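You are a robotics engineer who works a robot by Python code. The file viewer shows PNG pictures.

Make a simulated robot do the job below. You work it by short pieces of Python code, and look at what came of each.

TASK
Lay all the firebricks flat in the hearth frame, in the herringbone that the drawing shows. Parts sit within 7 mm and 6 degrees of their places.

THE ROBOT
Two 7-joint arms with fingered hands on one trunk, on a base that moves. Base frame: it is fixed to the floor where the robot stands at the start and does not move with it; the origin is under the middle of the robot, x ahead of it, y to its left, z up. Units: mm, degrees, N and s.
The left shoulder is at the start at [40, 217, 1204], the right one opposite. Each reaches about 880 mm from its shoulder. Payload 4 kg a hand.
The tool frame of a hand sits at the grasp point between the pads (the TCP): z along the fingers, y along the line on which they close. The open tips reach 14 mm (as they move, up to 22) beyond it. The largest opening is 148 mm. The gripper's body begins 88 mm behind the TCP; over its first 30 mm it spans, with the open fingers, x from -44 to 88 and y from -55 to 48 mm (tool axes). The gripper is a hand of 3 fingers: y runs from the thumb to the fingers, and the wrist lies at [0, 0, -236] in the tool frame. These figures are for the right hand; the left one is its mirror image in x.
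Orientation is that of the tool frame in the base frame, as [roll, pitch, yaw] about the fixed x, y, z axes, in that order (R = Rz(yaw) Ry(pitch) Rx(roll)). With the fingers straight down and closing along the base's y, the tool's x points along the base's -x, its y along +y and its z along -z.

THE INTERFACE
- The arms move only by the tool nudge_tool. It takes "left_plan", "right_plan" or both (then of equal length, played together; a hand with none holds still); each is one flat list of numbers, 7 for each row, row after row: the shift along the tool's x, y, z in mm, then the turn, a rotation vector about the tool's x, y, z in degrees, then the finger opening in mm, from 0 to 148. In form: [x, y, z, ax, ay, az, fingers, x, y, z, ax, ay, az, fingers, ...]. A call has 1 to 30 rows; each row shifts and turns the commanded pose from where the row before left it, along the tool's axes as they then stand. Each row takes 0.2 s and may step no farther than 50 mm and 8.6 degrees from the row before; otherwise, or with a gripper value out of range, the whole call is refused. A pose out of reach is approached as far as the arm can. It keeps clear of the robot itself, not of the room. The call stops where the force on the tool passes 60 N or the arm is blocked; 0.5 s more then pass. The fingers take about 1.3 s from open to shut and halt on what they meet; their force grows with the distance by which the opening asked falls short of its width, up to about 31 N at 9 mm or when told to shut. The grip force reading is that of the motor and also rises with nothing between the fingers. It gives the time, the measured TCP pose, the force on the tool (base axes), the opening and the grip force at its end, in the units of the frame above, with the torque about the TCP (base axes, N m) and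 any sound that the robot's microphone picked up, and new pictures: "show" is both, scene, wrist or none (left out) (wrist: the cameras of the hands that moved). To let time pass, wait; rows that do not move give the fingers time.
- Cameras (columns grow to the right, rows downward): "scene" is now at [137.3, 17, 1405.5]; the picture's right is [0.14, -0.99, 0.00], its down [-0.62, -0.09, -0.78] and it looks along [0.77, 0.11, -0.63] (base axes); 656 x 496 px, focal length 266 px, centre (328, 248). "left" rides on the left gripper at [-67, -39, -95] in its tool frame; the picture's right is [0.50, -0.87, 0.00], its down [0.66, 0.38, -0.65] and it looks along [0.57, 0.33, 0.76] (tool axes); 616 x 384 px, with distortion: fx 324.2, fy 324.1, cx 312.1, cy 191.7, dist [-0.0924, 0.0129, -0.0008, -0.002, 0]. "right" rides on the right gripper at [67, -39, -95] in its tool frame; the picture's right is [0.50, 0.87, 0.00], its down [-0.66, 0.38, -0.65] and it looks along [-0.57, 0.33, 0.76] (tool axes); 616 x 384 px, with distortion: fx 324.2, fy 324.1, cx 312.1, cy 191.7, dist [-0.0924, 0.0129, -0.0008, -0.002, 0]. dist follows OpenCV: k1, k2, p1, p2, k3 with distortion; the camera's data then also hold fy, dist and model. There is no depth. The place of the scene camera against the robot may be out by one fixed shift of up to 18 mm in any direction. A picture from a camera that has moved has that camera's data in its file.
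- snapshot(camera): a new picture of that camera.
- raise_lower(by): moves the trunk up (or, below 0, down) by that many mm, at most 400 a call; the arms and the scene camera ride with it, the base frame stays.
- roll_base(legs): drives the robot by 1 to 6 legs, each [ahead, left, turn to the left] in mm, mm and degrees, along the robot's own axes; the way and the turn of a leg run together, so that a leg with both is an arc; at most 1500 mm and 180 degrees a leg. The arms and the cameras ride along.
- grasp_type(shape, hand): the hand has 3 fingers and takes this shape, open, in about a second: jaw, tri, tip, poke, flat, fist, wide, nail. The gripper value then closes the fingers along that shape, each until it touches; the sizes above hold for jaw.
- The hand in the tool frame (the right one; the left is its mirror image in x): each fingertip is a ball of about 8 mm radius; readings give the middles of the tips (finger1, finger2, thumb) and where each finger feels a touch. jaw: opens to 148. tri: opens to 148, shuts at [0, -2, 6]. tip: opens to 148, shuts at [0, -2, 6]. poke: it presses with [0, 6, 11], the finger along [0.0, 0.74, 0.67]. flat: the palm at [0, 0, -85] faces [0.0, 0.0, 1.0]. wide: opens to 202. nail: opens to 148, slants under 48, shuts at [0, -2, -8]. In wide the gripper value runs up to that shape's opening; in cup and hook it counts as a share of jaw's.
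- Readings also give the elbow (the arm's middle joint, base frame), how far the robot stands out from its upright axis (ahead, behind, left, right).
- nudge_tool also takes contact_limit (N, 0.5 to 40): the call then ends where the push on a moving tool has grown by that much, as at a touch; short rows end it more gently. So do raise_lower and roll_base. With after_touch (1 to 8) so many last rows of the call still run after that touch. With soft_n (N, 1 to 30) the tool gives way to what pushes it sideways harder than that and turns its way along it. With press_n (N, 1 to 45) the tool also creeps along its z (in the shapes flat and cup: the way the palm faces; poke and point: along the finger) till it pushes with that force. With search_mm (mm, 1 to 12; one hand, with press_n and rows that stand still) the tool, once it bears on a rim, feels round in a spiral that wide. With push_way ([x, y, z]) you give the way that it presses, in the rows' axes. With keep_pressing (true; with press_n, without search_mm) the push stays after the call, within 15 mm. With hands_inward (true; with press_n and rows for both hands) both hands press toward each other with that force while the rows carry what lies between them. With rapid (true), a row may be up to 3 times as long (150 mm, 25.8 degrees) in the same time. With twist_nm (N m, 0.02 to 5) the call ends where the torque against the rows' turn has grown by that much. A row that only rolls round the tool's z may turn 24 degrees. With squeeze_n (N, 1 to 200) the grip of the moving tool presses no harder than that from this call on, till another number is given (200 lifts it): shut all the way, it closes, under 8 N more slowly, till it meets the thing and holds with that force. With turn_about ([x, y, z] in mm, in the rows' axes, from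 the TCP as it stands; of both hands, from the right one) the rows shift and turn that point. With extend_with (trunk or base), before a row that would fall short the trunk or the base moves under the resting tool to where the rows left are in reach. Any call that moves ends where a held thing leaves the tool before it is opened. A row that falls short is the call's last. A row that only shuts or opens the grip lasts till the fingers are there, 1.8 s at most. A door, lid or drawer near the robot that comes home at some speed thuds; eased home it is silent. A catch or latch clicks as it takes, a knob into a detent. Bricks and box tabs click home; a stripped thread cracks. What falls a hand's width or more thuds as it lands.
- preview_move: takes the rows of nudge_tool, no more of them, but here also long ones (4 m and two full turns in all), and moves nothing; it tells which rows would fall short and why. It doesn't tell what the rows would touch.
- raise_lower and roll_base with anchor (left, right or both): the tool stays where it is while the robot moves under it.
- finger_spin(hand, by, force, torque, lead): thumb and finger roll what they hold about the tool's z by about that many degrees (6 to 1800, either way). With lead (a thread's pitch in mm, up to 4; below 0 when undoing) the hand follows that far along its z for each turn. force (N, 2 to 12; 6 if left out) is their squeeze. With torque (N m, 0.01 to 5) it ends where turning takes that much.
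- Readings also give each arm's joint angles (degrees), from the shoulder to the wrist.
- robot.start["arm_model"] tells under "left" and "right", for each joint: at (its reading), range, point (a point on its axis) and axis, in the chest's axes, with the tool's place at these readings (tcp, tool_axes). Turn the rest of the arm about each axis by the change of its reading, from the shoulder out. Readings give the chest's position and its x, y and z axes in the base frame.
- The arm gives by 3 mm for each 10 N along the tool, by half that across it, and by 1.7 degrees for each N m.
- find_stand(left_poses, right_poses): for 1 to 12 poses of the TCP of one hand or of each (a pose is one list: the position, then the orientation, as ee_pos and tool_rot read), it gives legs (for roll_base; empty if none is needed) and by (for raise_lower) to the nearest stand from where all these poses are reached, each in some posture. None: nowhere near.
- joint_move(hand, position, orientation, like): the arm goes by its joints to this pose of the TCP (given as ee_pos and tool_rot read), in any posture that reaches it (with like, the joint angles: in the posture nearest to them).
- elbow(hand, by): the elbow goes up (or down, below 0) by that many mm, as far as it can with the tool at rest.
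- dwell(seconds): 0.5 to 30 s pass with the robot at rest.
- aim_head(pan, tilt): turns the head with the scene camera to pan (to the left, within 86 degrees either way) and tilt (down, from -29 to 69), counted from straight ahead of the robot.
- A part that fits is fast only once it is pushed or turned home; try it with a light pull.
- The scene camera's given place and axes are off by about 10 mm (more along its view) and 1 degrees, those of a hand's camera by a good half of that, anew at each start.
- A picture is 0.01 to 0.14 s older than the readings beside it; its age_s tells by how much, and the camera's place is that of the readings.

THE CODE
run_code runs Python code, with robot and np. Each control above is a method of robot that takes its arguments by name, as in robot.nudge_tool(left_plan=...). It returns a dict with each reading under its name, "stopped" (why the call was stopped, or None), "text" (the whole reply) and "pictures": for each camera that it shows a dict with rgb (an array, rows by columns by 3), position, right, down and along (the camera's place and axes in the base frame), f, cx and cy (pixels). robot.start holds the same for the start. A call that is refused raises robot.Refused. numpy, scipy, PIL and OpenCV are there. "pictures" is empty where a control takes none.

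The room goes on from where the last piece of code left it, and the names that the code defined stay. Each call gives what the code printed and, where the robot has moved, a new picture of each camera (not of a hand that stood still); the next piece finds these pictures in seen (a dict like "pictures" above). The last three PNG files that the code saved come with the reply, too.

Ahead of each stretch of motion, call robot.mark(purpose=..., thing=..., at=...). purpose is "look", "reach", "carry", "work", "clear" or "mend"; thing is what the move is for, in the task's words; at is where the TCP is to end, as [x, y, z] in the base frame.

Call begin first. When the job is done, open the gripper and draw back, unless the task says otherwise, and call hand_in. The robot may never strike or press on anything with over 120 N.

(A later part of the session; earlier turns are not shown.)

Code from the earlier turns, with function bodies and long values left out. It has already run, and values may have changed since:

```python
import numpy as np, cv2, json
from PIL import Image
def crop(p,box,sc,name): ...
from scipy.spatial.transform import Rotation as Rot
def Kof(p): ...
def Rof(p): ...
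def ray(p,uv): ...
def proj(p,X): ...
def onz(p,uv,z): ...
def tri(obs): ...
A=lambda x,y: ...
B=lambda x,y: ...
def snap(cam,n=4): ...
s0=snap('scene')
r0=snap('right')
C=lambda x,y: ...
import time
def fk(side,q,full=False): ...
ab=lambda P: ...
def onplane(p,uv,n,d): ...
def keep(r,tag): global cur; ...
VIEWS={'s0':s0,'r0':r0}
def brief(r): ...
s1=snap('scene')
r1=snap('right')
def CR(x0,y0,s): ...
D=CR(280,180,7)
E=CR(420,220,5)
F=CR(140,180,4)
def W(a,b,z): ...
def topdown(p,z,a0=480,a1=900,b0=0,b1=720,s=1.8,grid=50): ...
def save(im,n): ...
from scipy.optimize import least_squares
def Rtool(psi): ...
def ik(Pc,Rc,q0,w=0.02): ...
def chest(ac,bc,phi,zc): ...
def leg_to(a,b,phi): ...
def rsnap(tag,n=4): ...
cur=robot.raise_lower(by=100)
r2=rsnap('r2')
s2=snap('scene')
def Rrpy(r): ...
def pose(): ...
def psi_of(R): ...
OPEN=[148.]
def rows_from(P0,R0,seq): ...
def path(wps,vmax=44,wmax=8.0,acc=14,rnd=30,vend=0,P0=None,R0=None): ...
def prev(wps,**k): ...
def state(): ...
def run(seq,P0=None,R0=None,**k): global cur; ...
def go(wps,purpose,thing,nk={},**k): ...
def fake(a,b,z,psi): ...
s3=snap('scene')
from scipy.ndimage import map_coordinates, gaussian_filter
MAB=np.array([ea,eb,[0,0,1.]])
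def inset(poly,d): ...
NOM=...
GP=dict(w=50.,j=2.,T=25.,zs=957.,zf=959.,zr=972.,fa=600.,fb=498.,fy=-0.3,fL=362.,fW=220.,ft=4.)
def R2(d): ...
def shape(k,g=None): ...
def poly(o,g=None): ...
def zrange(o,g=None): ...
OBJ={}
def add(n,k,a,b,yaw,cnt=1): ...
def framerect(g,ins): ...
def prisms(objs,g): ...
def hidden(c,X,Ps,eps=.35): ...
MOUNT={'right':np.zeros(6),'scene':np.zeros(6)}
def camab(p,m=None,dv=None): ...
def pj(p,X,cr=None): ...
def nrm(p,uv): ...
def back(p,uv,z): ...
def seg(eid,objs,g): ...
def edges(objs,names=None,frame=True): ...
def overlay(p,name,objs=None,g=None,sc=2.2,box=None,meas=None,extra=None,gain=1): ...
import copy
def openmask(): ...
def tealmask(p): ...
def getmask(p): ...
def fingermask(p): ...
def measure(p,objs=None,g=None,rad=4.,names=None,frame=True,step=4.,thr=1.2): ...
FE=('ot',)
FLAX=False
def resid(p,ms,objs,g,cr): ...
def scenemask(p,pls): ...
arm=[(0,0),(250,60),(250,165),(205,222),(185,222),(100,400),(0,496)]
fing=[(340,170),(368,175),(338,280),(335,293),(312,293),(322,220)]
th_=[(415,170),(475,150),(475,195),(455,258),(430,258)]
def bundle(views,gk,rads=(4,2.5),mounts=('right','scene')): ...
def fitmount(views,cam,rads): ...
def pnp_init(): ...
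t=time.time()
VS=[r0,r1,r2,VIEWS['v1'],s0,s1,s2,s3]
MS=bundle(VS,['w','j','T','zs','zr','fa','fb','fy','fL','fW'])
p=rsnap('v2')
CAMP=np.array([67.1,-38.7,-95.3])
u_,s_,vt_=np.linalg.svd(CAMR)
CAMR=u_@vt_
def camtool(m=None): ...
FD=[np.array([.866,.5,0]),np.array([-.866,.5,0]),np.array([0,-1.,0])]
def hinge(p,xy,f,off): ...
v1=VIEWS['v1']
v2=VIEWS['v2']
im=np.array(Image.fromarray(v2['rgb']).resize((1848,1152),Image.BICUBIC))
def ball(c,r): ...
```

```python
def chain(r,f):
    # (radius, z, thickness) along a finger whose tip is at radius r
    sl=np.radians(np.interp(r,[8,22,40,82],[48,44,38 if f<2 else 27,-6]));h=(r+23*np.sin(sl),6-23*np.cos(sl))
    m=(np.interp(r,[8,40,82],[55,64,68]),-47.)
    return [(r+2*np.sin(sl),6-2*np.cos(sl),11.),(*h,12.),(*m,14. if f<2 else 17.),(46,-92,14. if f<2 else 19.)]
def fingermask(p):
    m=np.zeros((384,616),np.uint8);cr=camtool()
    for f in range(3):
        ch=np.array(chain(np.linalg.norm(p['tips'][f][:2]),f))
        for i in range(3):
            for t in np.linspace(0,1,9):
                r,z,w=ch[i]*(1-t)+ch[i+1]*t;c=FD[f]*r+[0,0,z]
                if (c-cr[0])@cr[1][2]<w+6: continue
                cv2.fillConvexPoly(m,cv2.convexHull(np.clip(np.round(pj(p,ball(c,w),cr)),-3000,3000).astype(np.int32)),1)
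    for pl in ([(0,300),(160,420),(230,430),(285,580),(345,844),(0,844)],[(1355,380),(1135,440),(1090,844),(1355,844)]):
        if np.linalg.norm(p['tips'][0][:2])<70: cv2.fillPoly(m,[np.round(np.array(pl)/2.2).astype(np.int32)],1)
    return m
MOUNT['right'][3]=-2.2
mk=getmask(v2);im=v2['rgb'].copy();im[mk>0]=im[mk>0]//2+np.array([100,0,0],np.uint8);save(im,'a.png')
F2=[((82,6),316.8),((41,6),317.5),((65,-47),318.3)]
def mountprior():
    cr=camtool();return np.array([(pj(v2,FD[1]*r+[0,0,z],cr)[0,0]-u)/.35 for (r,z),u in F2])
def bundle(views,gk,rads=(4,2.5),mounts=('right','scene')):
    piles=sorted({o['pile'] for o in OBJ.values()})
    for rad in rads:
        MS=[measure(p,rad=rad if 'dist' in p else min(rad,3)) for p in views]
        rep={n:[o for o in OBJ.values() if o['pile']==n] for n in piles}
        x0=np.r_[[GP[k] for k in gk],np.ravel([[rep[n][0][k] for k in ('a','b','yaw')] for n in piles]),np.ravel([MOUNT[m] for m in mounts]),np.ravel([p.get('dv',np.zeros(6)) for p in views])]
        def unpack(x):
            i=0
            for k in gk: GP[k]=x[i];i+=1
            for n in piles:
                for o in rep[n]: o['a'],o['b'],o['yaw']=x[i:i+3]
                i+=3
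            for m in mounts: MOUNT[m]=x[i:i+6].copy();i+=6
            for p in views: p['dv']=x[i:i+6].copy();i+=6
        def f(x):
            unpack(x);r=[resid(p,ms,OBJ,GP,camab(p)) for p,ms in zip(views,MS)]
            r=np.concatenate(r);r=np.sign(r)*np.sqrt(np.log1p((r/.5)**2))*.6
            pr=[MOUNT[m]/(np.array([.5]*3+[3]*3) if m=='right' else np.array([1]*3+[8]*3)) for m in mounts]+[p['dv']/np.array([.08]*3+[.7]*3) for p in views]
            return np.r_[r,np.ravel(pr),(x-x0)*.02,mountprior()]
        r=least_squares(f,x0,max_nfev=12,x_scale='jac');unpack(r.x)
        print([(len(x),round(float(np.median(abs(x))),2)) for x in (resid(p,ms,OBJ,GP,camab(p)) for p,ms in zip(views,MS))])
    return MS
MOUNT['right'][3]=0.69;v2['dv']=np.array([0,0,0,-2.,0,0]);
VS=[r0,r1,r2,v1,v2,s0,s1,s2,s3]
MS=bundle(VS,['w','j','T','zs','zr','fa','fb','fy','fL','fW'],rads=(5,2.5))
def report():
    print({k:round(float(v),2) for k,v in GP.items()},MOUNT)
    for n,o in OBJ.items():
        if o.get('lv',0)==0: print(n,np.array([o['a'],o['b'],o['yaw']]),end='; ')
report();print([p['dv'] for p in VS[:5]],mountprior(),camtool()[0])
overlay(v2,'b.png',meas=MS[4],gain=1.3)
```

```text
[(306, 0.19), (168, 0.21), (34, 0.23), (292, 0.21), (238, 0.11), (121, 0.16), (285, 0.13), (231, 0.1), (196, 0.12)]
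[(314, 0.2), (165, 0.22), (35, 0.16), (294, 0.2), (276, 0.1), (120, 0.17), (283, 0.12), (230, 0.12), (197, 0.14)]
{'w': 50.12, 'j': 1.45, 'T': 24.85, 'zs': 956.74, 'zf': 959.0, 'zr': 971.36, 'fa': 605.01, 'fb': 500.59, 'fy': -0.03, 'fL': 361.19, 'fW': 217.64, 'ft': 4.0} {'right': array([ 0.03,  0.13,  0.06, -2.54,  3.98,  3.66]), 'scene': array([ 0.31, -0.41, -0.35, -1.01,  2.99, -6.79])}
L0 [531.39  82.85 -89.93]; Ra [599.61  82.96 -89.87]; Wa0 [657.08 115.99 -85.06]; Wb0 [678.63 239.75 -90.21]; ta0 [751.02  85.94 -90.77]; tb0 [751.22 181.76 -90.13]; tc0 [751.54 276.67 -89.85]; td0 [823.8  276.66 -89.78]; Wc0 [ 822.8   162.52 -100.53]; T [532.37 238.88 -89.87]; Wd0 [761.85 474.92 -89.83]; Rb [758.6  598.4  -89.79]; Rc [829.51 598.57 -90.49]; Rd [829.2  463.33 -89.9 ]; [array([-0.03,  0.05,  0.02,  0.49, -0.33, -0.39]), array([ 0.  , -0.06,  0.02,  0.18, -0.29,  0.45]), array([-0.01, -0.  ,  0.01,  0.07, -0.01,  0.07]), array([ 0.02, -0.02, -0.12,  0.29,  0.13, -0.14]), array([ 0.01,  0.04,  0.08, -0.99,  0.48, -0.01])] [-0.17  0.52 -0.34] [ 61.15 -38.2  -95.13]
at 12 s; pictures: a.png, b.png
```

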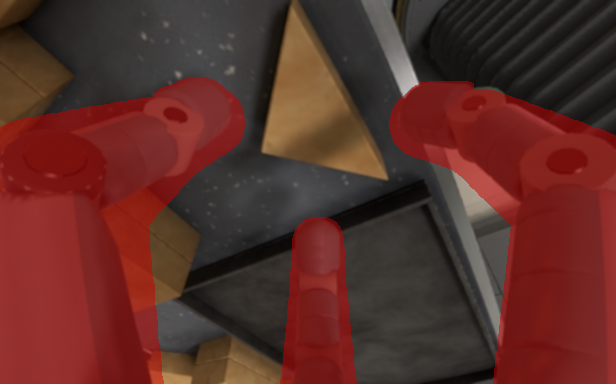

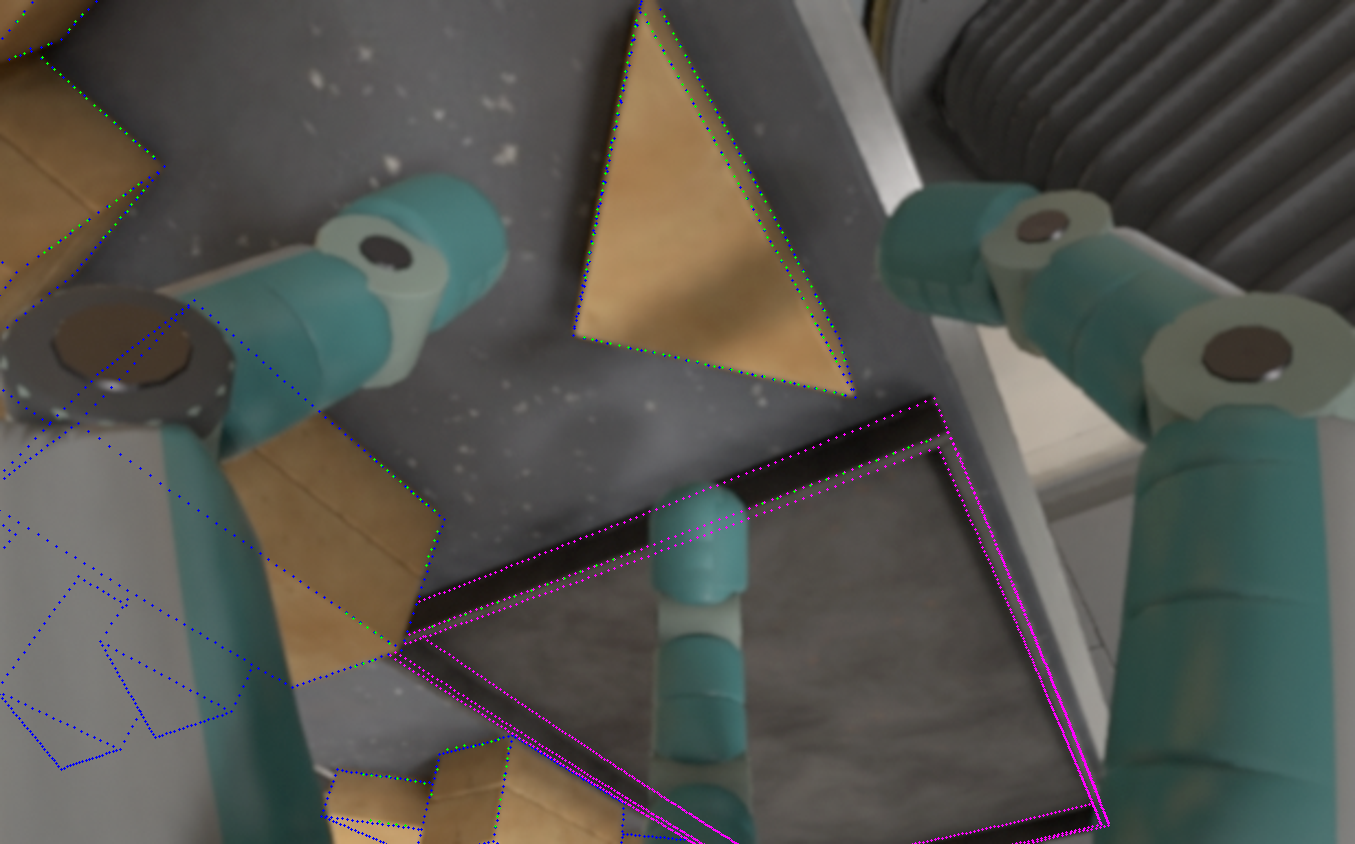

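```python
def setgamma(views,gam):
    for p in views:
        p['_I']=[gaussian_filter((p['rgb'][...,c]/128.)**gam*128/gam,.7) for c in range(3)]
def prof(p,X0,X1,n=40,half=12):
    X=np.array(X0)+(np.array(X1)-X0)*np.linspace(0,1,n)[:,None];uv=pj(p,X);tg=np.gradient(uv,axis=0);tg/=np.linalg.norm(tg,axis=1)[:,None];nn=np.c_[-tg[:,1],tg[:,0]]
    ss=np.arange(-half,half+.1,1);L=uv[:,None]+ss[None,:,None]*nn[:,None];return map_coordinates(p['rgb'].astype(float).mean(2),[L[...,1],L[...,0]],order=1).mean(0)
pl=poly(OBJ['T']);z=zrange(OBJ['T'])[1]
print(prof(v2,[*(pl[2]*.8+pl[0]*.2),z],[*(pl[2]*.2+pl[0]*.8),z]).round(0))
setgamma(VS,2.2)
MS=bundle(VS,['w','j','T','zs','zr','fa','fb','fy','fL','fW'],rads=(2.5,))
report();print([p['dv'] for p in VS[:5]],mountprior(),camtool()[0])
im=np.clip(v2['rgb'].astype(float)*2.2,0,255).astype(np.uint8);crop(im,(320,150,500,300),6,'a.png')
im=np.clip(v1['rgb'].astype(float)*2.2,0,255).astype(np.uint8);crop(im,(160,10,500,330),3.4,'b.png')
```

```text
[85. 85. 86. 87. 88. 89. 90. 92. 93. 94. 93. 87. 76. 65. 62. 62. 63. 65. 66. 67. 67. 67. 67. 68. 68.]
[(313, 0.15), (157, 0.15), (32, 0.15), (284, 0.1), (222, 0.07), (118, 0.15), (282, 0.13), (227, 0.09), (194, 0.12)]
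{'w': 49.93, 'j': 1.4, 'T': 24.66, 'zs': 957.02, 'zf': 959.0, 'zr': 973.29, 'fa': 604.73, 'fb': 499.57, 'fy': 0.07, 'fL': 361.72, 'fW': 217.78, 'ft': 4.0} {'right': array([ 0.03,  0.12,  0.09, -2.61,  3.68,  3.03]), 'scene': array([ 0.25, -0.51, -0.31, -1.31,  4.1 , -5.45])}
L0 [531.4   82.65 -90.01]; Ra [599.38  82.68 -89.7 ]; Wa0 [657.13 115.69 -85.05]; Wb0 [678.68 239.11 -90.11]; ta0 [750.96  85.34 -90.33]; tb0 [751.49 181.1  -90.2 ]; tc0 [751.6  276.08 -89.28]; td0 [824.01 276.21 -90.11]; Wc0 [ 823.13  162.14 -100.38]; T [532.24 238.42 -89.94]; Wd0 [761.76 474.51 -89.94]; Rb [758.44 598.15 -90.11]; Rc [829.4  598.37 -90.53]; Rd [829.01 462.98 -89.6 ]; [array([-0.05,  0.05,  0.  ,  0.61, -0.31, -0.25]), array([-0.  , -0.06,  0.01,  0.09, -0.25,  0.55]), array([0.  , 0.  , 0.02, 0.02, 0.09, 0.03]), array([ 0.  , -0.05, -0.05,  0.31, -0.27, -0.33]), array([ 0.03,  0.05,  0.04, -0.97,  0.7 , -0.01])] [-0.2   0.6  -0.41] [ 61.66 -38.58 -95.42]
at 12 s; pictures: a.png, b.png
```

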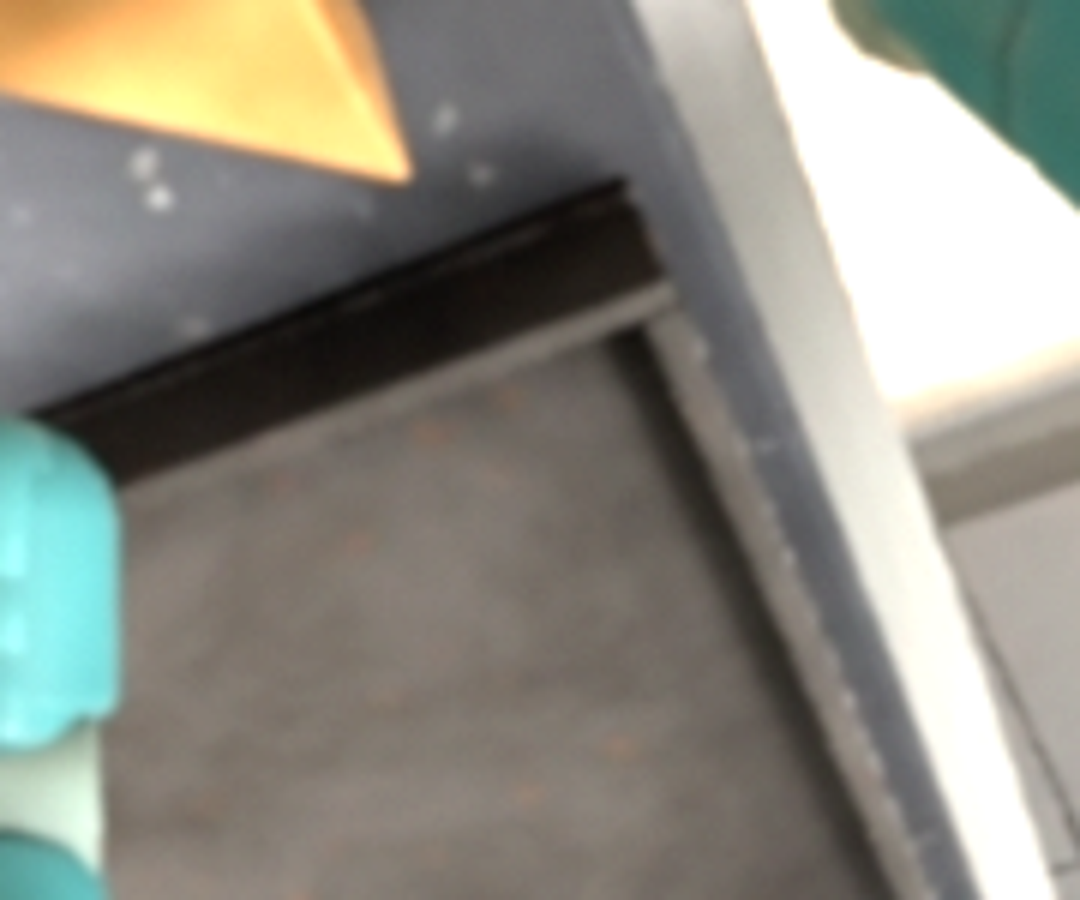

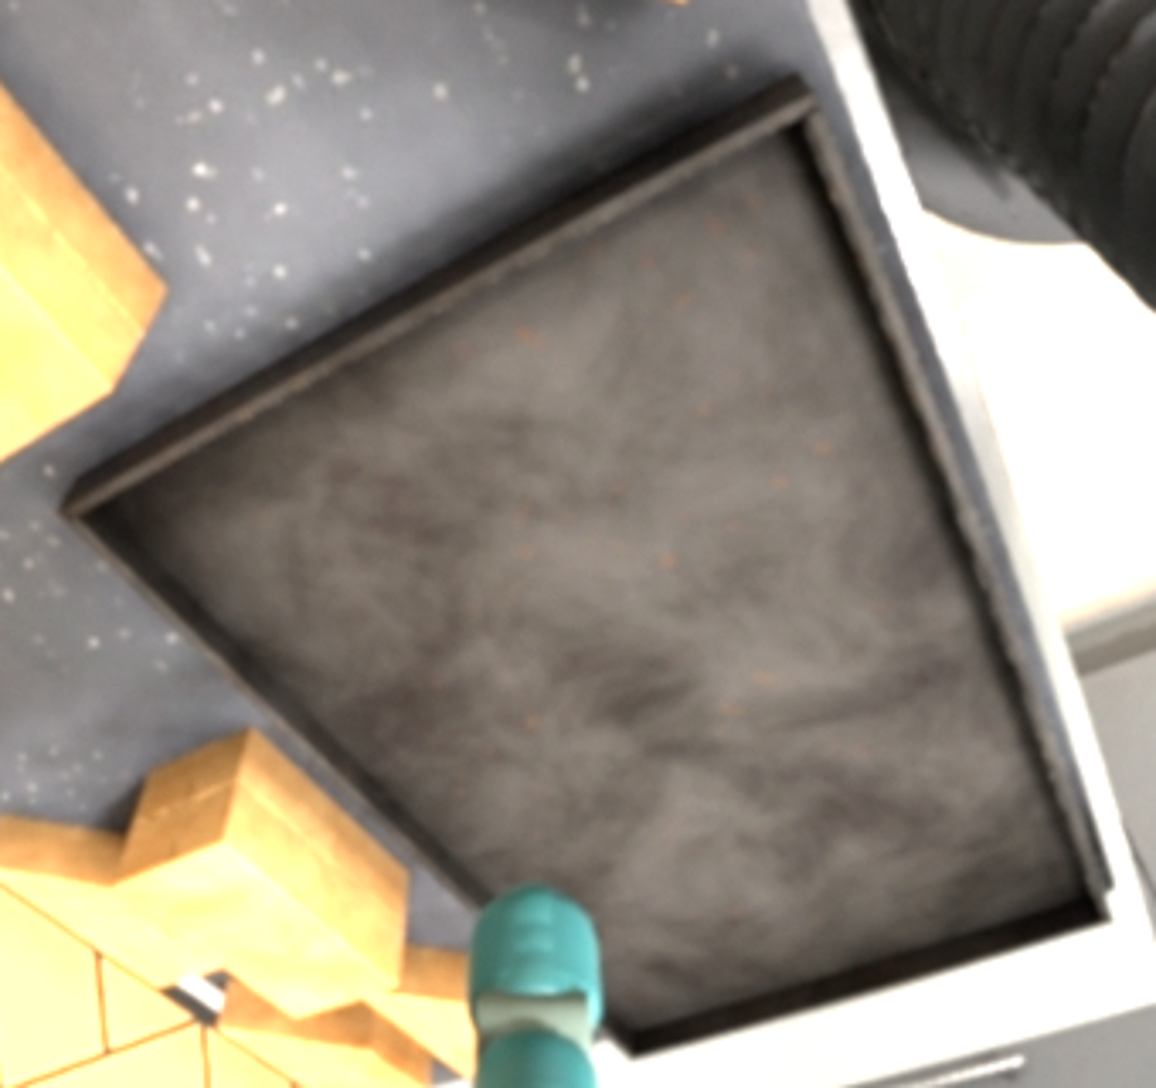

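```python
def tcpcam(p):
    """TCP pose in ab coordinates as the camera's data give it"""
    camab(p);Rc=p['_R'];Rt=Rc.T@CAMR;return p['_c']-Rt@CAMP,Rt
for p in (r0,r1,r2,v1,v2): print(tcpcam(p)[0]-MAB@p['tcp'],np.degrees(Rot.from_matrix(tcpcam(p)[1]@(MAB@Rrpy(p['rpy'])).T).as_rotvec()))
P0,R0=pose()
seq=[(W(a,238.4,z),Rtool(120),58) for a,z in [(530,1012),(532,1003),(532.8,994),(532.8,986),(532.8,981),(532.8,978),(532.8,975),(532.8,972),(532.8,969),(532.8,966),(532.8,963)]]
robot.mark(purpose='reach',thing='large triangular firebrick',at=list(map(float,W(532.8,238.4,971))))
run(seq,contact_limit=3.)
print(cur['text'])
p=rsnap('v3');p['objs']=OBJ;print(tcpcam(p)[0]);overlay(p,'a.png',gain=1.3)
```

```text
[-0.64 -0.11  0.11] [ 0.15 -0.07  0.07]
[-0.51  0.56  0.21] [ 0.14 -0.02  0.03]
[ 1.03  1.21 -0.32] [-0.03  0.12 -0.03]
[-0.18  0.61  0.87] [ 0.05  0.03 -0.03]
[ 1.35 -0.98  0.35] [-0.14 -0.09 -0.06]
t 15.7 stop: stopped in row 11 (right hand): the force on the tool changed by as much as was asked; the commanded pose now lies on the row's line, as far along as the tool got | ab [534.34 238.1  972.7 ] psi 120.0 tilt [-0.14, 0.04] F [0.13 0.34 0.2 ] w 57.7 gf 0.1 q [109.0, 101.0, -129.0, 133.0, -135.0, 93.0, 87.0]
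  >> ["right joints allow a turn about the tool's z of: [90.0, -260.0]", "stopped in row 11 (right hand): the force on the tool changed by as much as was asked; the commanded pose now lies on the row's line, as far along as the tool got"]
time_s: 15.7
left_ee_pos: [688.7, 1027.8, 1280.0]
left_tool_rot: [179.9, -0.1, -171.9]
left_force: [0.0, -0.1, 0.2]
left_torque: [0.0, 0.03, 0.0]
left_gripper_width: 147.9
left_gripper_force: 0.0
left_shape: jaw
left_fingertips: [[-71.0, 41.1, 6.7], [71.0, 41.8, 5.7], [-0.6, -81.9, 6.1]]
left_joint angles: [111.1, -9.7, 83.4, 80.2, -62.6, -129.4, 62.6]
left_elbow: [618.4, 768.5, 1447.3]
right_ee_pos: [572.8, 118.8, 972.7]
right_tool_rot: [179.9, -0.1, -162.3]
right_force: [0.2, 0.3, 0.2]
right_torque: [0.02, 0.01, 0.0]
right_gripper_width: 57.7
right_gripper_force: 0.1
right_shape: jaw
right_fingertips: [[32.0, 18.9, 6.0], [-32.2, 18.1, 5.5], [0.4, -37.0, 6.2]]
right_joint angles: [108.6, 101.2, -128.8, 132.7, -134.6, 92.6, 87.4]
right_elbow: [347.8, -42.4, 1278.9]
right joints allow a turn about the tool's z of: [90.0, -260.0]
trunk travel left (down, up): [-478.0, 28.0]
robot x, y, heading: [271.1, 530.8, 8.4]
stands out: [580.0, 276.0, 492.0, 653.0]
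chest position: [273.0, 529.6, 1310.0]
chest axes: [[0.9899, 0.1416, -0.0035], [-0.1416, 0.9899, 0.0015], [0.0037, -0.001, 1.0]]
head pan, tilt: [8.3, 38.6]
stopped in row 11 (right hand): the force on the tool changed by as much as was asked; the commanded pose now lies on the row's line, as far along as the tool got
[534.16 238.12 970.93]
at 16 s; pictures: scene, right, a.png
```

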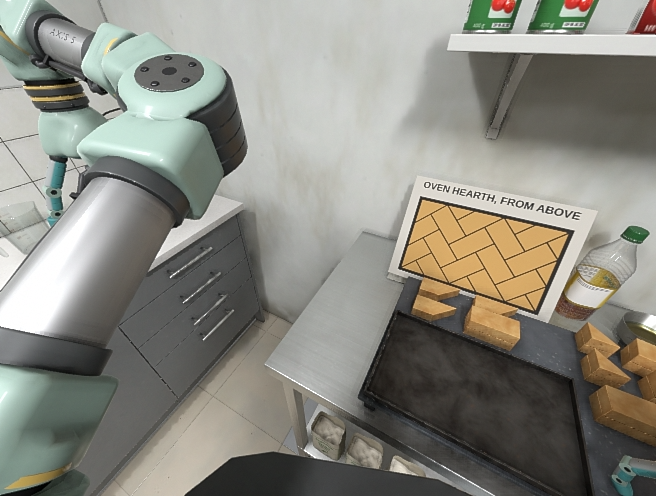

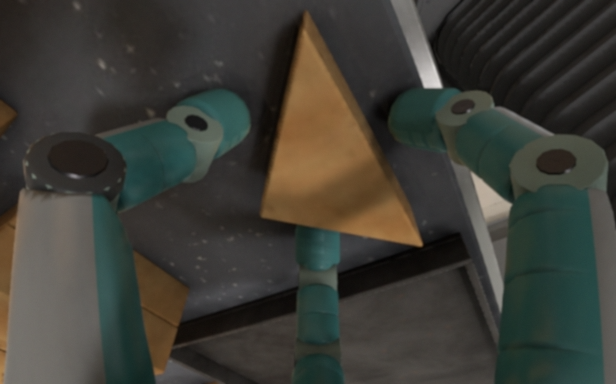

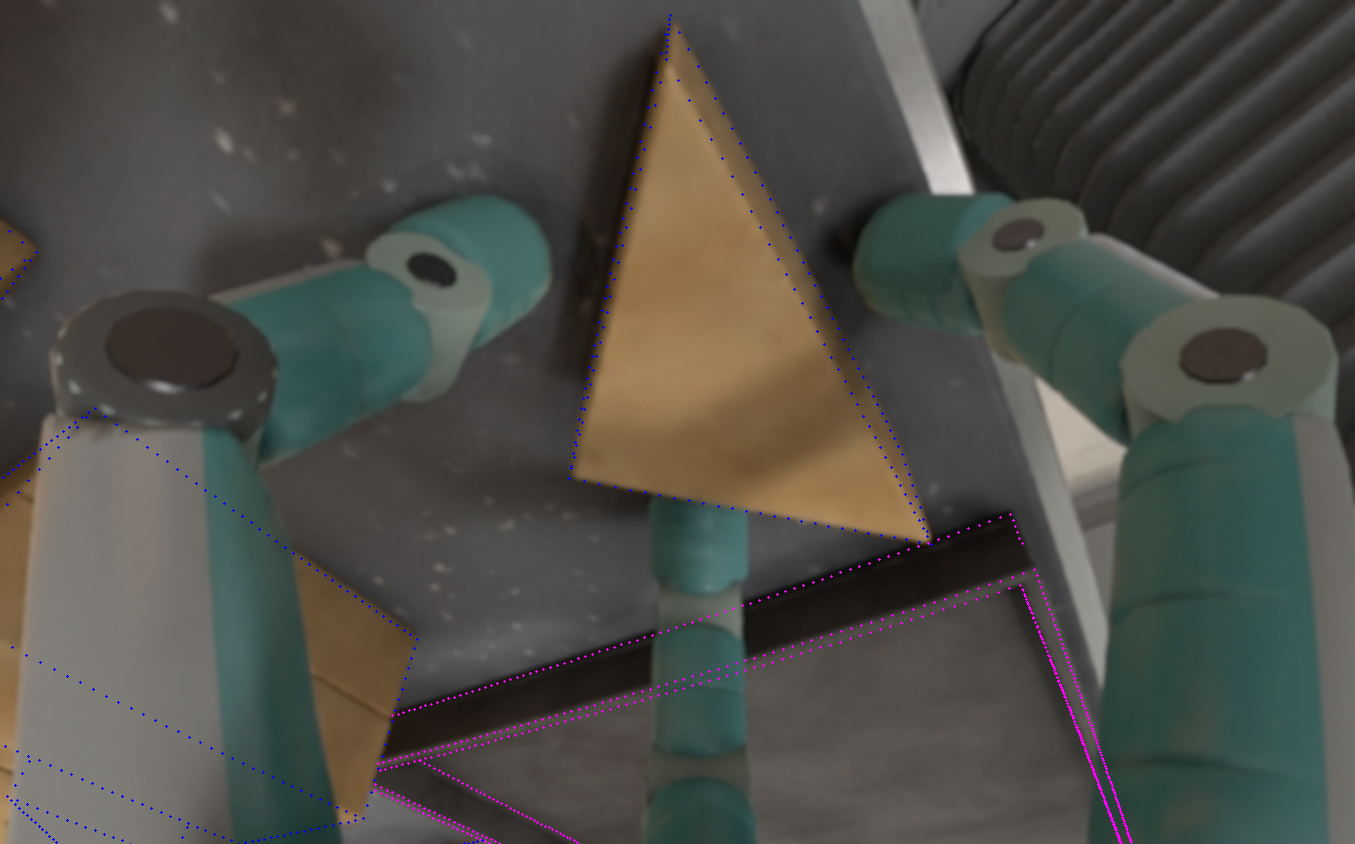

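```python
def rob(r,s=.5): return np.sign(r)*np.sqrt(np.log1p((r/s)**2))*.6
def tcpfit(p):
    c,R=camab(p);ct,Rc=camtool();Rt=R.T@Rc;return c-Rt@ct,Rt
EST={}
def locate(p,free=(),rads=(5,2.5),sig=(1.5,1.5,1.5),quiet=False):
    objs=p['objs'];setgamma([p],2.2)
    Pc,Rc=tcpcam(p);d0=np.r_[np.degrees(Rot.from_matrix(MAB@Rrpy(p['rpy'])@Rc.T).as_rotvec()),MAB@p['tcp']-Pc]/2
    p.setdefault('dv',d0.copy());p['d0']=d0
    base=np.ravel([[objs[n][k] for k in ('a','b','yaw')] for n in free])
    for rad in rads:
        ms=measure(p,rad=rad)
        def f(x):
            p['dv']=x[:6].copy()
            for i,n in enumerate(free): objs[n]['a'],objs[n]['b'],objs[n]['yaw']=x[6+3*i:9+3*i]
            return np.r_[rob(resid(p,ms,objs,GP,camab(p)))*.6,(x[:6]-d0)/np.array([.08]*3+[.6]*3),(x[6:]-base)/np.tile(sig,len(free))]
        x0=np.r_[p['dv'],np.ravel([[objs[n][k] for k in ('a','b','yaw')] for n in free])]
        r=least_squares(f,x0,max_nfev=20);f(r.x)
    rs=resid(p,ms,objs,GP,camab(p));p['ms']=ms;P,R=tcpfit(p)
    if not quiet:
        print('locate n',len(rs),'med',np.median(abs(rs)).round(2) if len(rs) else None,'dv',p['dv']-d0,'TCP',P,'psi %.2f'%psi_of(MAB.T@R),'tilt',np.degrees(R[:2,2]))
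        for i,n in enumerate(free): print('   ',n,r.x[6+3*i:9+3*i],'shift',r.x[6+3*i:9+3*i]-base[3*i:3*i+3],'pts',sum(len(m['w']) for m in ms if m['e'][0]==n))
    EST.update(t=cur['time_s'],P=MAB.T@P,R=MAB.T@R)
    return P,R
def pose():
    if EST.get('t')==cur['time_s']: return EST['P'].copy(),EST['R'].copy()
    return np.array(cur['right_ee_pos'],float),Rrpy(cur['right_tool_rot'])
def state():
    P,R=np.array(cur['right_ee_pos'],float),Rrpy(cur['right_tool_rot']); print('t',cur['time_s'],'stop:',(cur['stopped'] or '-')[:90],'| ab',ab(P)[0],'psi %.1f'%psi_of(R),'F',ab(np.array(cur['right_force']))[0],'w',cur['right_gripper_width'],'gf',cur['right_gripper_force'],'q',np.round(cur['right_joint angles']).astype(int).tolist())
def run(seq,P0=None,R0=None,**k):
    global cur
    if P0 is None: P0,R0=pose()
    cur=robot.nudge_tool(right_plan=rows_from(P0,R0,seq),**k); OPEN[0]=seq[-1][2]; state()
    if not cur['stopped']: EST.update(t=cur['time_s'],P=seq[-1][0],R=seq[-1][1])
    ex=[l for l in cur['text'].split('\n') if not any(l.startswith(x) for x in ('time_s','left_','right_ee','right_tool','right_force','right_torque','right_gripper','right_shape','right_fingertips','right_joint','right_elbow','trunk tr','robot x','stands','chest','head','right joints allow','stopped in row'))]
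    if ex: print('  >>',ex)
    return cur
def freeze():
    snapshot=copy.deepcopy(OBJ)
    for p in VIEWS.values():
        if p.get('objs') is OBJ: p['objs']=snapshot
v3=VIEWS['v3'];locate(v3);
VS=[r0,r1,r2,v1,v2,v3,s0,s1,s2,s3]
MS=bundle(VS,['w','j','T','zs','zr','fa','fb','fy','fL','fW'],rads=(2.5,));report();print();locate(v3)
freeze()
o=OBJ['T'];g=np.array([o['a'],o['b']])+R2(o['yaw'])@[0,.6];zt=zrange(o)[1]+1
robot.mark(purpose='reach',thing='large triangular firebrick',at=list(map(float,W(*g,zt))))
run([(W(*g,zt-5),Rtool(120),55),(W(*g,zt),Rtool(120),50),(W(*g,zt),Rtool(120),0)],squeeze_n=15)
print(cur['right_fingertips']);p=rsnap('v4');p['objs']=OBJ;overlay(p,'a.png',gain=1.3)
```

```text
locate n 176 med 0.09 dv [-0.02 -0.    0.02 -0.09  0.03 -0.38] TCP [534.15 238.13 971.42] psi 120.03 tilt [-0.13  0.01]
[(308, 0.16), (170, 0.14), (32, 0.15), (285, 0.11), (224, 0.06), (176, 0.07), (119, 0.14), (283, 0.13), (229, 0.09), (197, 0.11)]
{'w': 49.88, 'j': 1.32, 'T': 24.68, 'zs': 956.72, 'zf': 959.0, 'zr': 973.63, 'fa': 604.28, 'fb': 498.89, 'fy': 0.01, 'fL': 362.07, 'fW': 218.02, 'ft': 4.0} {'right': array([ 0.01,  0.15,  0.08, -2.53,  3.51,  2.98]), 'scene': array([ 0.28, -0.49, -0.32, -1.05,  3.96, -6.06])}
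L0 [531.3   82.32 -90.03]; Ra [599.3   82.39 -89.72]; Wa0 [657.09 115.37 -85.13]; Wb0 [678.6  238.63 -90.09]; ta0 [750.88  84.91 -90.13]; tb0 [751.45 180.57 -90.26]; tc0 [751.57 275.54 -89.52]; td0 [823.96 275.6  -90.05]; Wc0 [ 823.07  161.53 -100.38]; T [532.18 238.18 -89.98]; Wd0 [761.68 474.14 -89.91]; Rb [758.34 597.74 -90.03]; Rc [829.21 598.17 -90.64]; Rd [828.89 462.66 -89.59]; 
locate n 175 med 0.08 dv [-0.02  0.    0.02 -0.07 -0.07 -0.45] TCP [534.17 238.03 971.35] psi 120.03 tilt [-0.13  0.01]
t 18.8 stop: - | ab [531.77 237.23 984.3 ] psi 120.0 F [ 0.04 -0.2  -0.7 ] w 37.0 gf 12.9 q [109, 102, -126, 134, -134, 96, 85]
  >> ['right_touch: [[18.6, 10.7, 6.0], [-16.6, 11.2, 6.1], [1.3, -20.1, 5.6]]']
[[21.6, 13.4, 6.5], [-22.0, 11.8, 6.7], [0.3, -26.3, 6.1]]
at 19 s; pictures: scene, right, a.png
```

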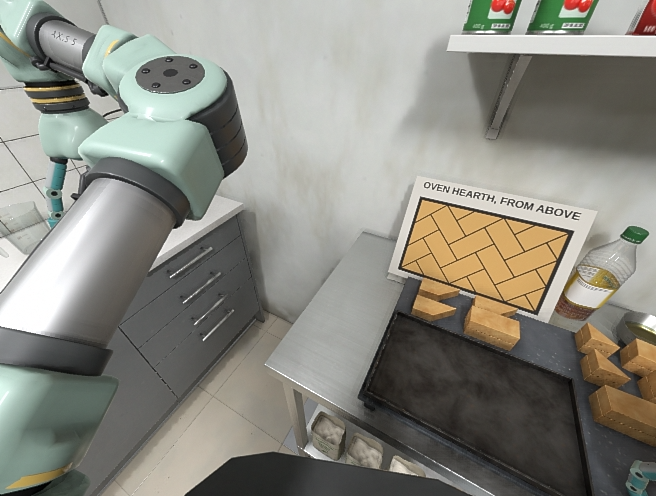

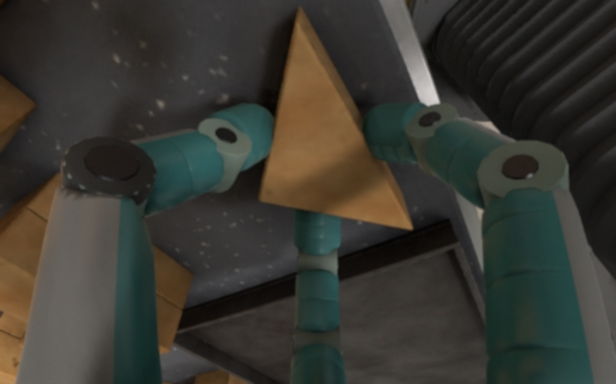

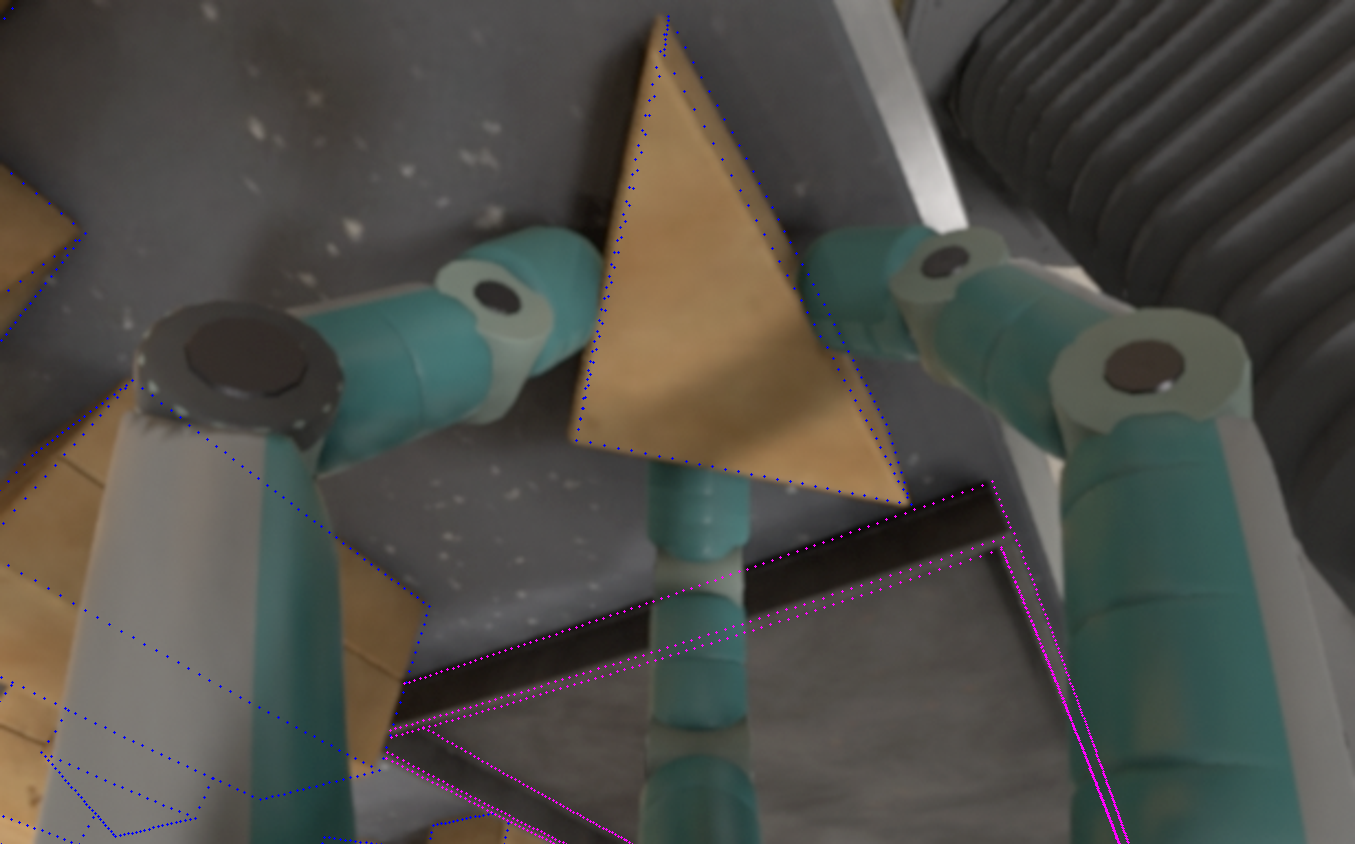

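```python
HT=np.array([[0,1,0],[1,0,0],[0,0,-1.]])  # tool<->hand frame H
def Mof(x):  # a,b,z0,yaw,tx,ty -> R,t
    return Rot.from_rotvec(np.radians([x[4],x[5],0])).as_matrix()@Rot.from_euler('z',x[3],degrees=True).as_matrix(),np.array(x[:3])
HELD={}
GNF=lambda:dict(GP,fa=1e4,fb=1e4)
def heldview(p,x):
    ct,Rc=camtool();R,t=Mof(x);q={k:p[k] for k in ('rgb','f','fy','cx','cy','dist','tips')}
    q['_c']=R.T@(HT@ct-t);q['_R']=Rc@HT@R;q['position']=None
    return q
def camab(p,m=None,dv=None):
    if p.get('position',0) is None: return p['_c'],p['_R']
    m=MOUNT['right' if 'dist' in p else 'scene'] if m is None else m
    if '_R' not in p: p['_R']=Rof(p)@MAB.T;p['_c']=MAB@p['position']
    R=p['_R'];c=p['_c']+R.T@m[3:];R=Rot.from_rotvec(np.radians(m[:3])).as_matrix()@R
    dv=p.get('dv') if dv is None else dv
    if dv is not None: c=c+dv[3:];R=R@Rot.from_rotvec(np.radians(dv[:3])).as_matrix().T
    return c,R
def fitheld(p,rads=(8,4,2.5),sig=(3,3,1,3,1,1),quiet=False):
    k=HELD['k'];objs={'h':dict(k=k,a=0,b=0,yaw=0,z0=0)};x=HELD['x'].copy();x00=x.copy();setgamma([p],2.2)
    fm=cv2.dilate(tealmask(p)|fingermask(p),np.ones((3,3),np.uint8));g=GNF()
    for rad in rads:
        q=heldview(p,x);q['mask']=fm;q['_I']=p['_I'];q['sep']=5
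        ms=measure(q,objs,g,rad=rad,frame=False,step=3,thr=.5)
        for m in ms: m['w']=np.maximum(m['w'],.4)
        def f(x):
            q=heldview(p,x);return np.r_[rob(resid(q,ms,objs,g,camab(q)),max(.5,rad/4))*.7,(x-x00)/sig]
        r=least_squares(f,x);x=r.x
    q=heldview(p,x);rs=resid(q,ms,objs,g,camab(q));HELD['x']=x;p['hx']=x.copy();p['hk']=k;p['hms']=ms
    sd=np.sqrt(np.diag(np.linalg.inv(r.jac.T@r.jac)))
    if not quiet: print('held',x,'change',x-x00,'sd',sd,'n',len(rs),'med',np.median(abs(rs)).round(2),[(m['e'][1]+str(m['e'][2]),len(m['w'])) for m in ms])
    pl=shape(k);V=np.r_[np.c_[pl,np.zeros(len(pl))],np.c_[pl,np.full(len(pl),GP['T'])]]
    m=np.zeros((384,616),np.uint8);cv2.fillConvexPoly(m,cv2.convexHull(np.round(pj(q,V)).astype(np.int32)),1)
    p['mask']=cv2.dilate(m|fm,np.ones((5,5),np.uint8))
    return x
def heldlines(p):
    q=heldview(p,p['hx']);objs={'h':dict(k=p['hk'],a=0,b=0,yaw=0,z0=0)};g=GNF();Ps=prisms(objs,g)[:1];out=[]
    for e in edges(objs,frame=False):
        a,b=map(np.array,seg(e,objs,g));X=a+(b-a)*np.linspace(0,1,max(3,int(np.linalg.norm(b-a)/2)))[:,None];out.append(pj(q,X[~hidden(q['_c'],X,Ps)]))
    return np.concatenate(out)
def show(p,name='a.png',sc=1.8,box=(0,0,616,384),extra=None,gain=1.3,meas=True):
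    overlay(p,name,sc=sc,box=box,meas=((p.get('ms') or [])+(p.get('hms') or [])) if meas else None,extra=extra,gain=gain)
    if 'hx' in p:
        im=np.array(Image.open(name))
        for u in (heldlines(p)+.5-box[:2])*sc-.5: cv2.circle(im,(int(round(u[0])),int(round(u[1]))),1,(255,0,0),-1)
        save(im,name)
def take(n,p):
    """the piece n is now in the hand: first guess of its place in the hand"""
    freeze();o=OBJ.pop(n);p['objs']=OBJ;P,R=pose();P=MAB@P;ps=psi_of(R)
    d=R2(-ps)@(np.array([o['a'],o['b']])-P[:2]);HELD.clear();HELD.update(n=n,k=o['k'],x=np.array([*d,zrange(o)[0]-P[2],o['yaw']-ps,0,0]))
CELL={'T':('T',[(2,0),(0,2),(0,0)]),
'W1':('W',[(1,1),(3,3),(4,2),(2,0)]),'W2':('W',[(1,3),(3,5),(4,4),(2,2)]),'W5':('W',[(5,1),(7,3),(8,2),(6,0)]),'W6':('W',[(5,3),(7,5),(8,4),(6,2)]),
'W3':('W',[(4,4),(6,2),(5,1),(3,3)]),'W4':('W',[(4,6),(6,4),(5,3),(3,5)]),'W7':('W',[(8,4),(10,2),(9,1),(7,3)]),'W8':('W',[(8,6),(10,4),(9,3),(7,5)]),
'Ta':('L',[(4,0),(6,0),(4,2),(3,1)]),'Tb':('L',[(8,0),(10,0),(8,2),(7,1)]),'Tc':('R',[(2,4),(4,6),(2,6),(1,5)]),'Td':('R',[(6,4),(8,6),(6,6),(5,5)]),
'Te':('R',[(1,3),(2,4),(0,6),(0,4)]),'Tf':('R',[(1,1),(2,2),(0,4),(0,2)]),
's1':('s',[(2,0),(4,0),(3,1)]),'s2':('s',[(6,0),(8,0),(7,1)]),'s3':('s',[(0,6),(1,5),(2,6)]),'s4':('s',[(4,6),(5,5),(6,6)]),'s5':('s',[(8,6),(9,5),(10,6)]),
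's6':('s',[(10,0),(9,1),(10,2)]),'s7':('s',[(10,2),(9,3),(10,4)]),'s8':('s',[(10,4),(9,5),(10,6)])}
def target(c):
    k,pts=CELL[c];u=GP['w']/2**.5;Q=np.array([((3-Y)*u,(5-X)*u) for X,Y in pts]);N=np.array(NOM[k])*GP['w']
    for yaw in range(-135,181,45):
        A_=N@R2(yaw).T;t=Q.mean(0)-A_.mean(0)
        if np.linalg.norm((A_+t)[:,None]-Q[None],axis=2).min(1).max()<.5:
            t=R2(GP['fy'])@t+[GP['fa'],GP['fb']];return dict(k=k,a=t[0],b=t[1],yaw=yaw+GP['fy'],laid=True,lv=0,pile=c)
    raise ValueError(c)
print({c:np.round([target(c)[k] for k in ('a','b','yaw')]).tolist() for c in CELL})
v4=VIEWS['v4'];take('T',v4);fitheld(v4);locate(v4);show(v4)
def tcp_for(tg,near):
    """TCP a,b,psi that puts the held piece on tg"""
    x=HELD['x'];ps=tg['yaw']-x[3];per=180 if HELD['k']=='W' else 360;ps+=per*np.round((near-ps)/per)
    t=np.array([tg['a'],tg['b']])-R2(ps)@x[:2];return t[0],t[1],ps
print(tcp_for(target('T'),165))
```

```text
{'T': [689.0, 655.0, -45.0], 'W1': [657.0, 587.0, -135.0], 'W2': [587.0, 587.0, -135.0], 'W5': [657.0, 446.0, -135.0], 'W6': [587.0, 446.0, -135.0], 'W3': [622.0, 517.0, -45.0], 'W4': [551.0, 517.0, -45.0], 'W7': [622.0, 375.0, -45.0], 'W8': [551.0, 375.0, -45.0], 'Ta': [692.0, 517.0, -45.0], 'Tb': [692.0, 375.0, -45.0], 'Tc': [516.0, 587.0, -135.0], 'Td': [516.0, 446.0, -135.0], 'Te': [551.0, 658.0, 135.0], 'Tf': [622.0, 658.0, 135.0], 's1': [695.0, 569.0, -45.0], 's2': [696.0, 428.0, -45.0], 's3': [513.0, 640.0, 135.0], 's4': [513.0, 499.0, 135.0], 's5': [513.0, 358.0, 135.0], 's6': [675.0, 337.0, -135.0], 's7': [604.0, 337.0, -135.0], 's8': [534.0, 337.0, -135.0]}
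held [   0.89   -0.79  -25.54 -209.8    -0.29    0.06] change [ 0.59 -1.31  0.14  0.18 -0.29  0.06] sd [0.93 0.66 0.93 0.2  0.49 0.58] n 122 med 0.04 [('t0', 48), ('b0', 42), ('v0', 3), ('t2', 29)]
locate n 50 med 0.1 dv [-0.01  0.01  0.02 -0.17  0.1  -0.22] TCP [531.89 236.86 983.66] psi 120.00 tilt [-0.02 -0.07]
(np.float64(690.0529978326724), np.float64(653.5940425407434), np.float64(164.80533701765438))
at 19 s; pictures: a.png
```

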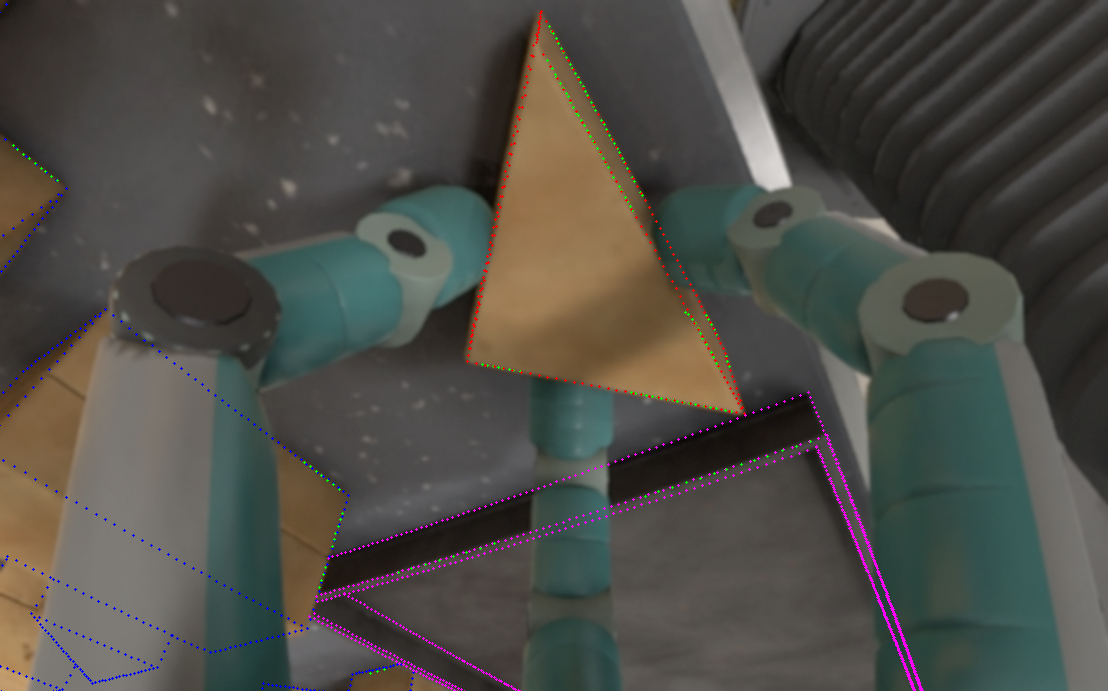

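```python
def facing(e,objs,g,c):
    n,kind,i=e
    if kind in('t','ot','it'): return True
    if n=='frame': pl=framerect(g,0 if kind[0]=='o' else g['ft']);sg=1 if kind[0]=='o' else -1
    else: pl=poly(objs[n],g);sg=1
    def ff(i):
        a=pl[i%len(pl)];d=pl[(i+1)%len(pl)]-a;return sg*(d[1]*(c[0]-a[0])-d[0]*(c[1]-a[1]))>0
    return ff(i) or (kind=='v' and ff(i-1))
import inspect
_edges0=edges;CAMC=[None,None]
def edges(objs,names=None,frame=True):
    E_=_edges0(objs,names,frame)
    return E_ if CAMC[0] is None else [e for e in E_ if facing(e,objs,CAMC[1],CAMC[0])]
_measure0=measure
def measure(p,objs=None,g=None,**k):
    CAMC[0]=camab(p)[0];CAMC[1]=g or GP
    try: return _measure0(p,objs,g,**k)
    finally: CAMC[0]=None
fitheld(v4)
a,b,ps=tcp_for(target('T'),165);P=ab(pose()[0])[0]
go([(P[0],P[1],1030,120,0),(610,430,1040,140,0),(a-4,b-4,1035,ps,0),(a-4,b-4,1005,ps,0)],'carry','large triangular firebrick',rnd=[25,80,25])
p=rsnap('v5');p['objs']=OBJ;fitheld(p);locate(p);show(p);crop(np.clip(p['rgb']*1.6,0,255).astype(np.uint8),(0,0,616,384),1.8,'b.png')
```

```text
held [   0.89   -0.81  -25.55 -209.79   -0.35    0.02] change [ 0.   -0.01 -0.    0.01 -0.06 -0.04] sd [0.93 0.66 0.93 0.2  0.49 0.58] n 123 med 0.05 [('t0', 48), ('b0', 43), ('v0', 3), ('t2', 29)]
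t 23.2 stop: - | ab [ 687.72  651.87 1006.2 ] psi 164.3 F [-0.28 -0.57 -0.6 ] w 36.9 gf 15.5 q [94, 25, -108, 91, -113, 87, 76]
  >> ['right_touch: [[18.5, 10.8, 6.3], [-16.7, 11.4, 5.4], [0.6, -20.9, 4.1]]']
held [   1.25   -0.92  -25.5  -209.5    -0.38    0.03] change [ 0.36 -0.11  0.04  0.29 -0.03  0.01] sd [0.93 0.66 0.92 0.17 0.43 0.55] n 123 med 0.06 [('t0', 48), ('b0', 42), ('v0', 3), ('t2', 30)]
Traceback (most recent call last):
  File "code25", line 23, in <module>
    p=rsnap('v5');p['objs']=OBJ;fitheld(p);locate(p);show(p);crop(np.clip(p['rgb']*1.6,0,255).astype(np.uint8),(0,0,616,384),1.8,'b.png')
                                           ~~~~~~^^^
  File "code23", line 12, in locate
    ms=measure(p,rad=rad)
  File "code25", line 18, in measure
    try: return _measure0(p,objs,g,**k)
                ~~~~~~~~~^^^^^^^^^^^^^^
  File "code17", line 41, in measure
    idx=np.unique(np.searchsorted(s,np.arange(2,s[-1]-2,step if e[0]!='frame' else step*2)));idx=idx[ok[idx]]
                                    ~~~~~~~~~^^^^^^^^^^^^^^^^^^^^^^^^^^^^^^^^^^^^^^^^^^^^^
numpy._core._exceptions._ArrayMemoryError: Unable to allocate 17.5 GiB for an array with shape (2346485411,) and data type float64
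at 23 s; pictures: scene, right
```

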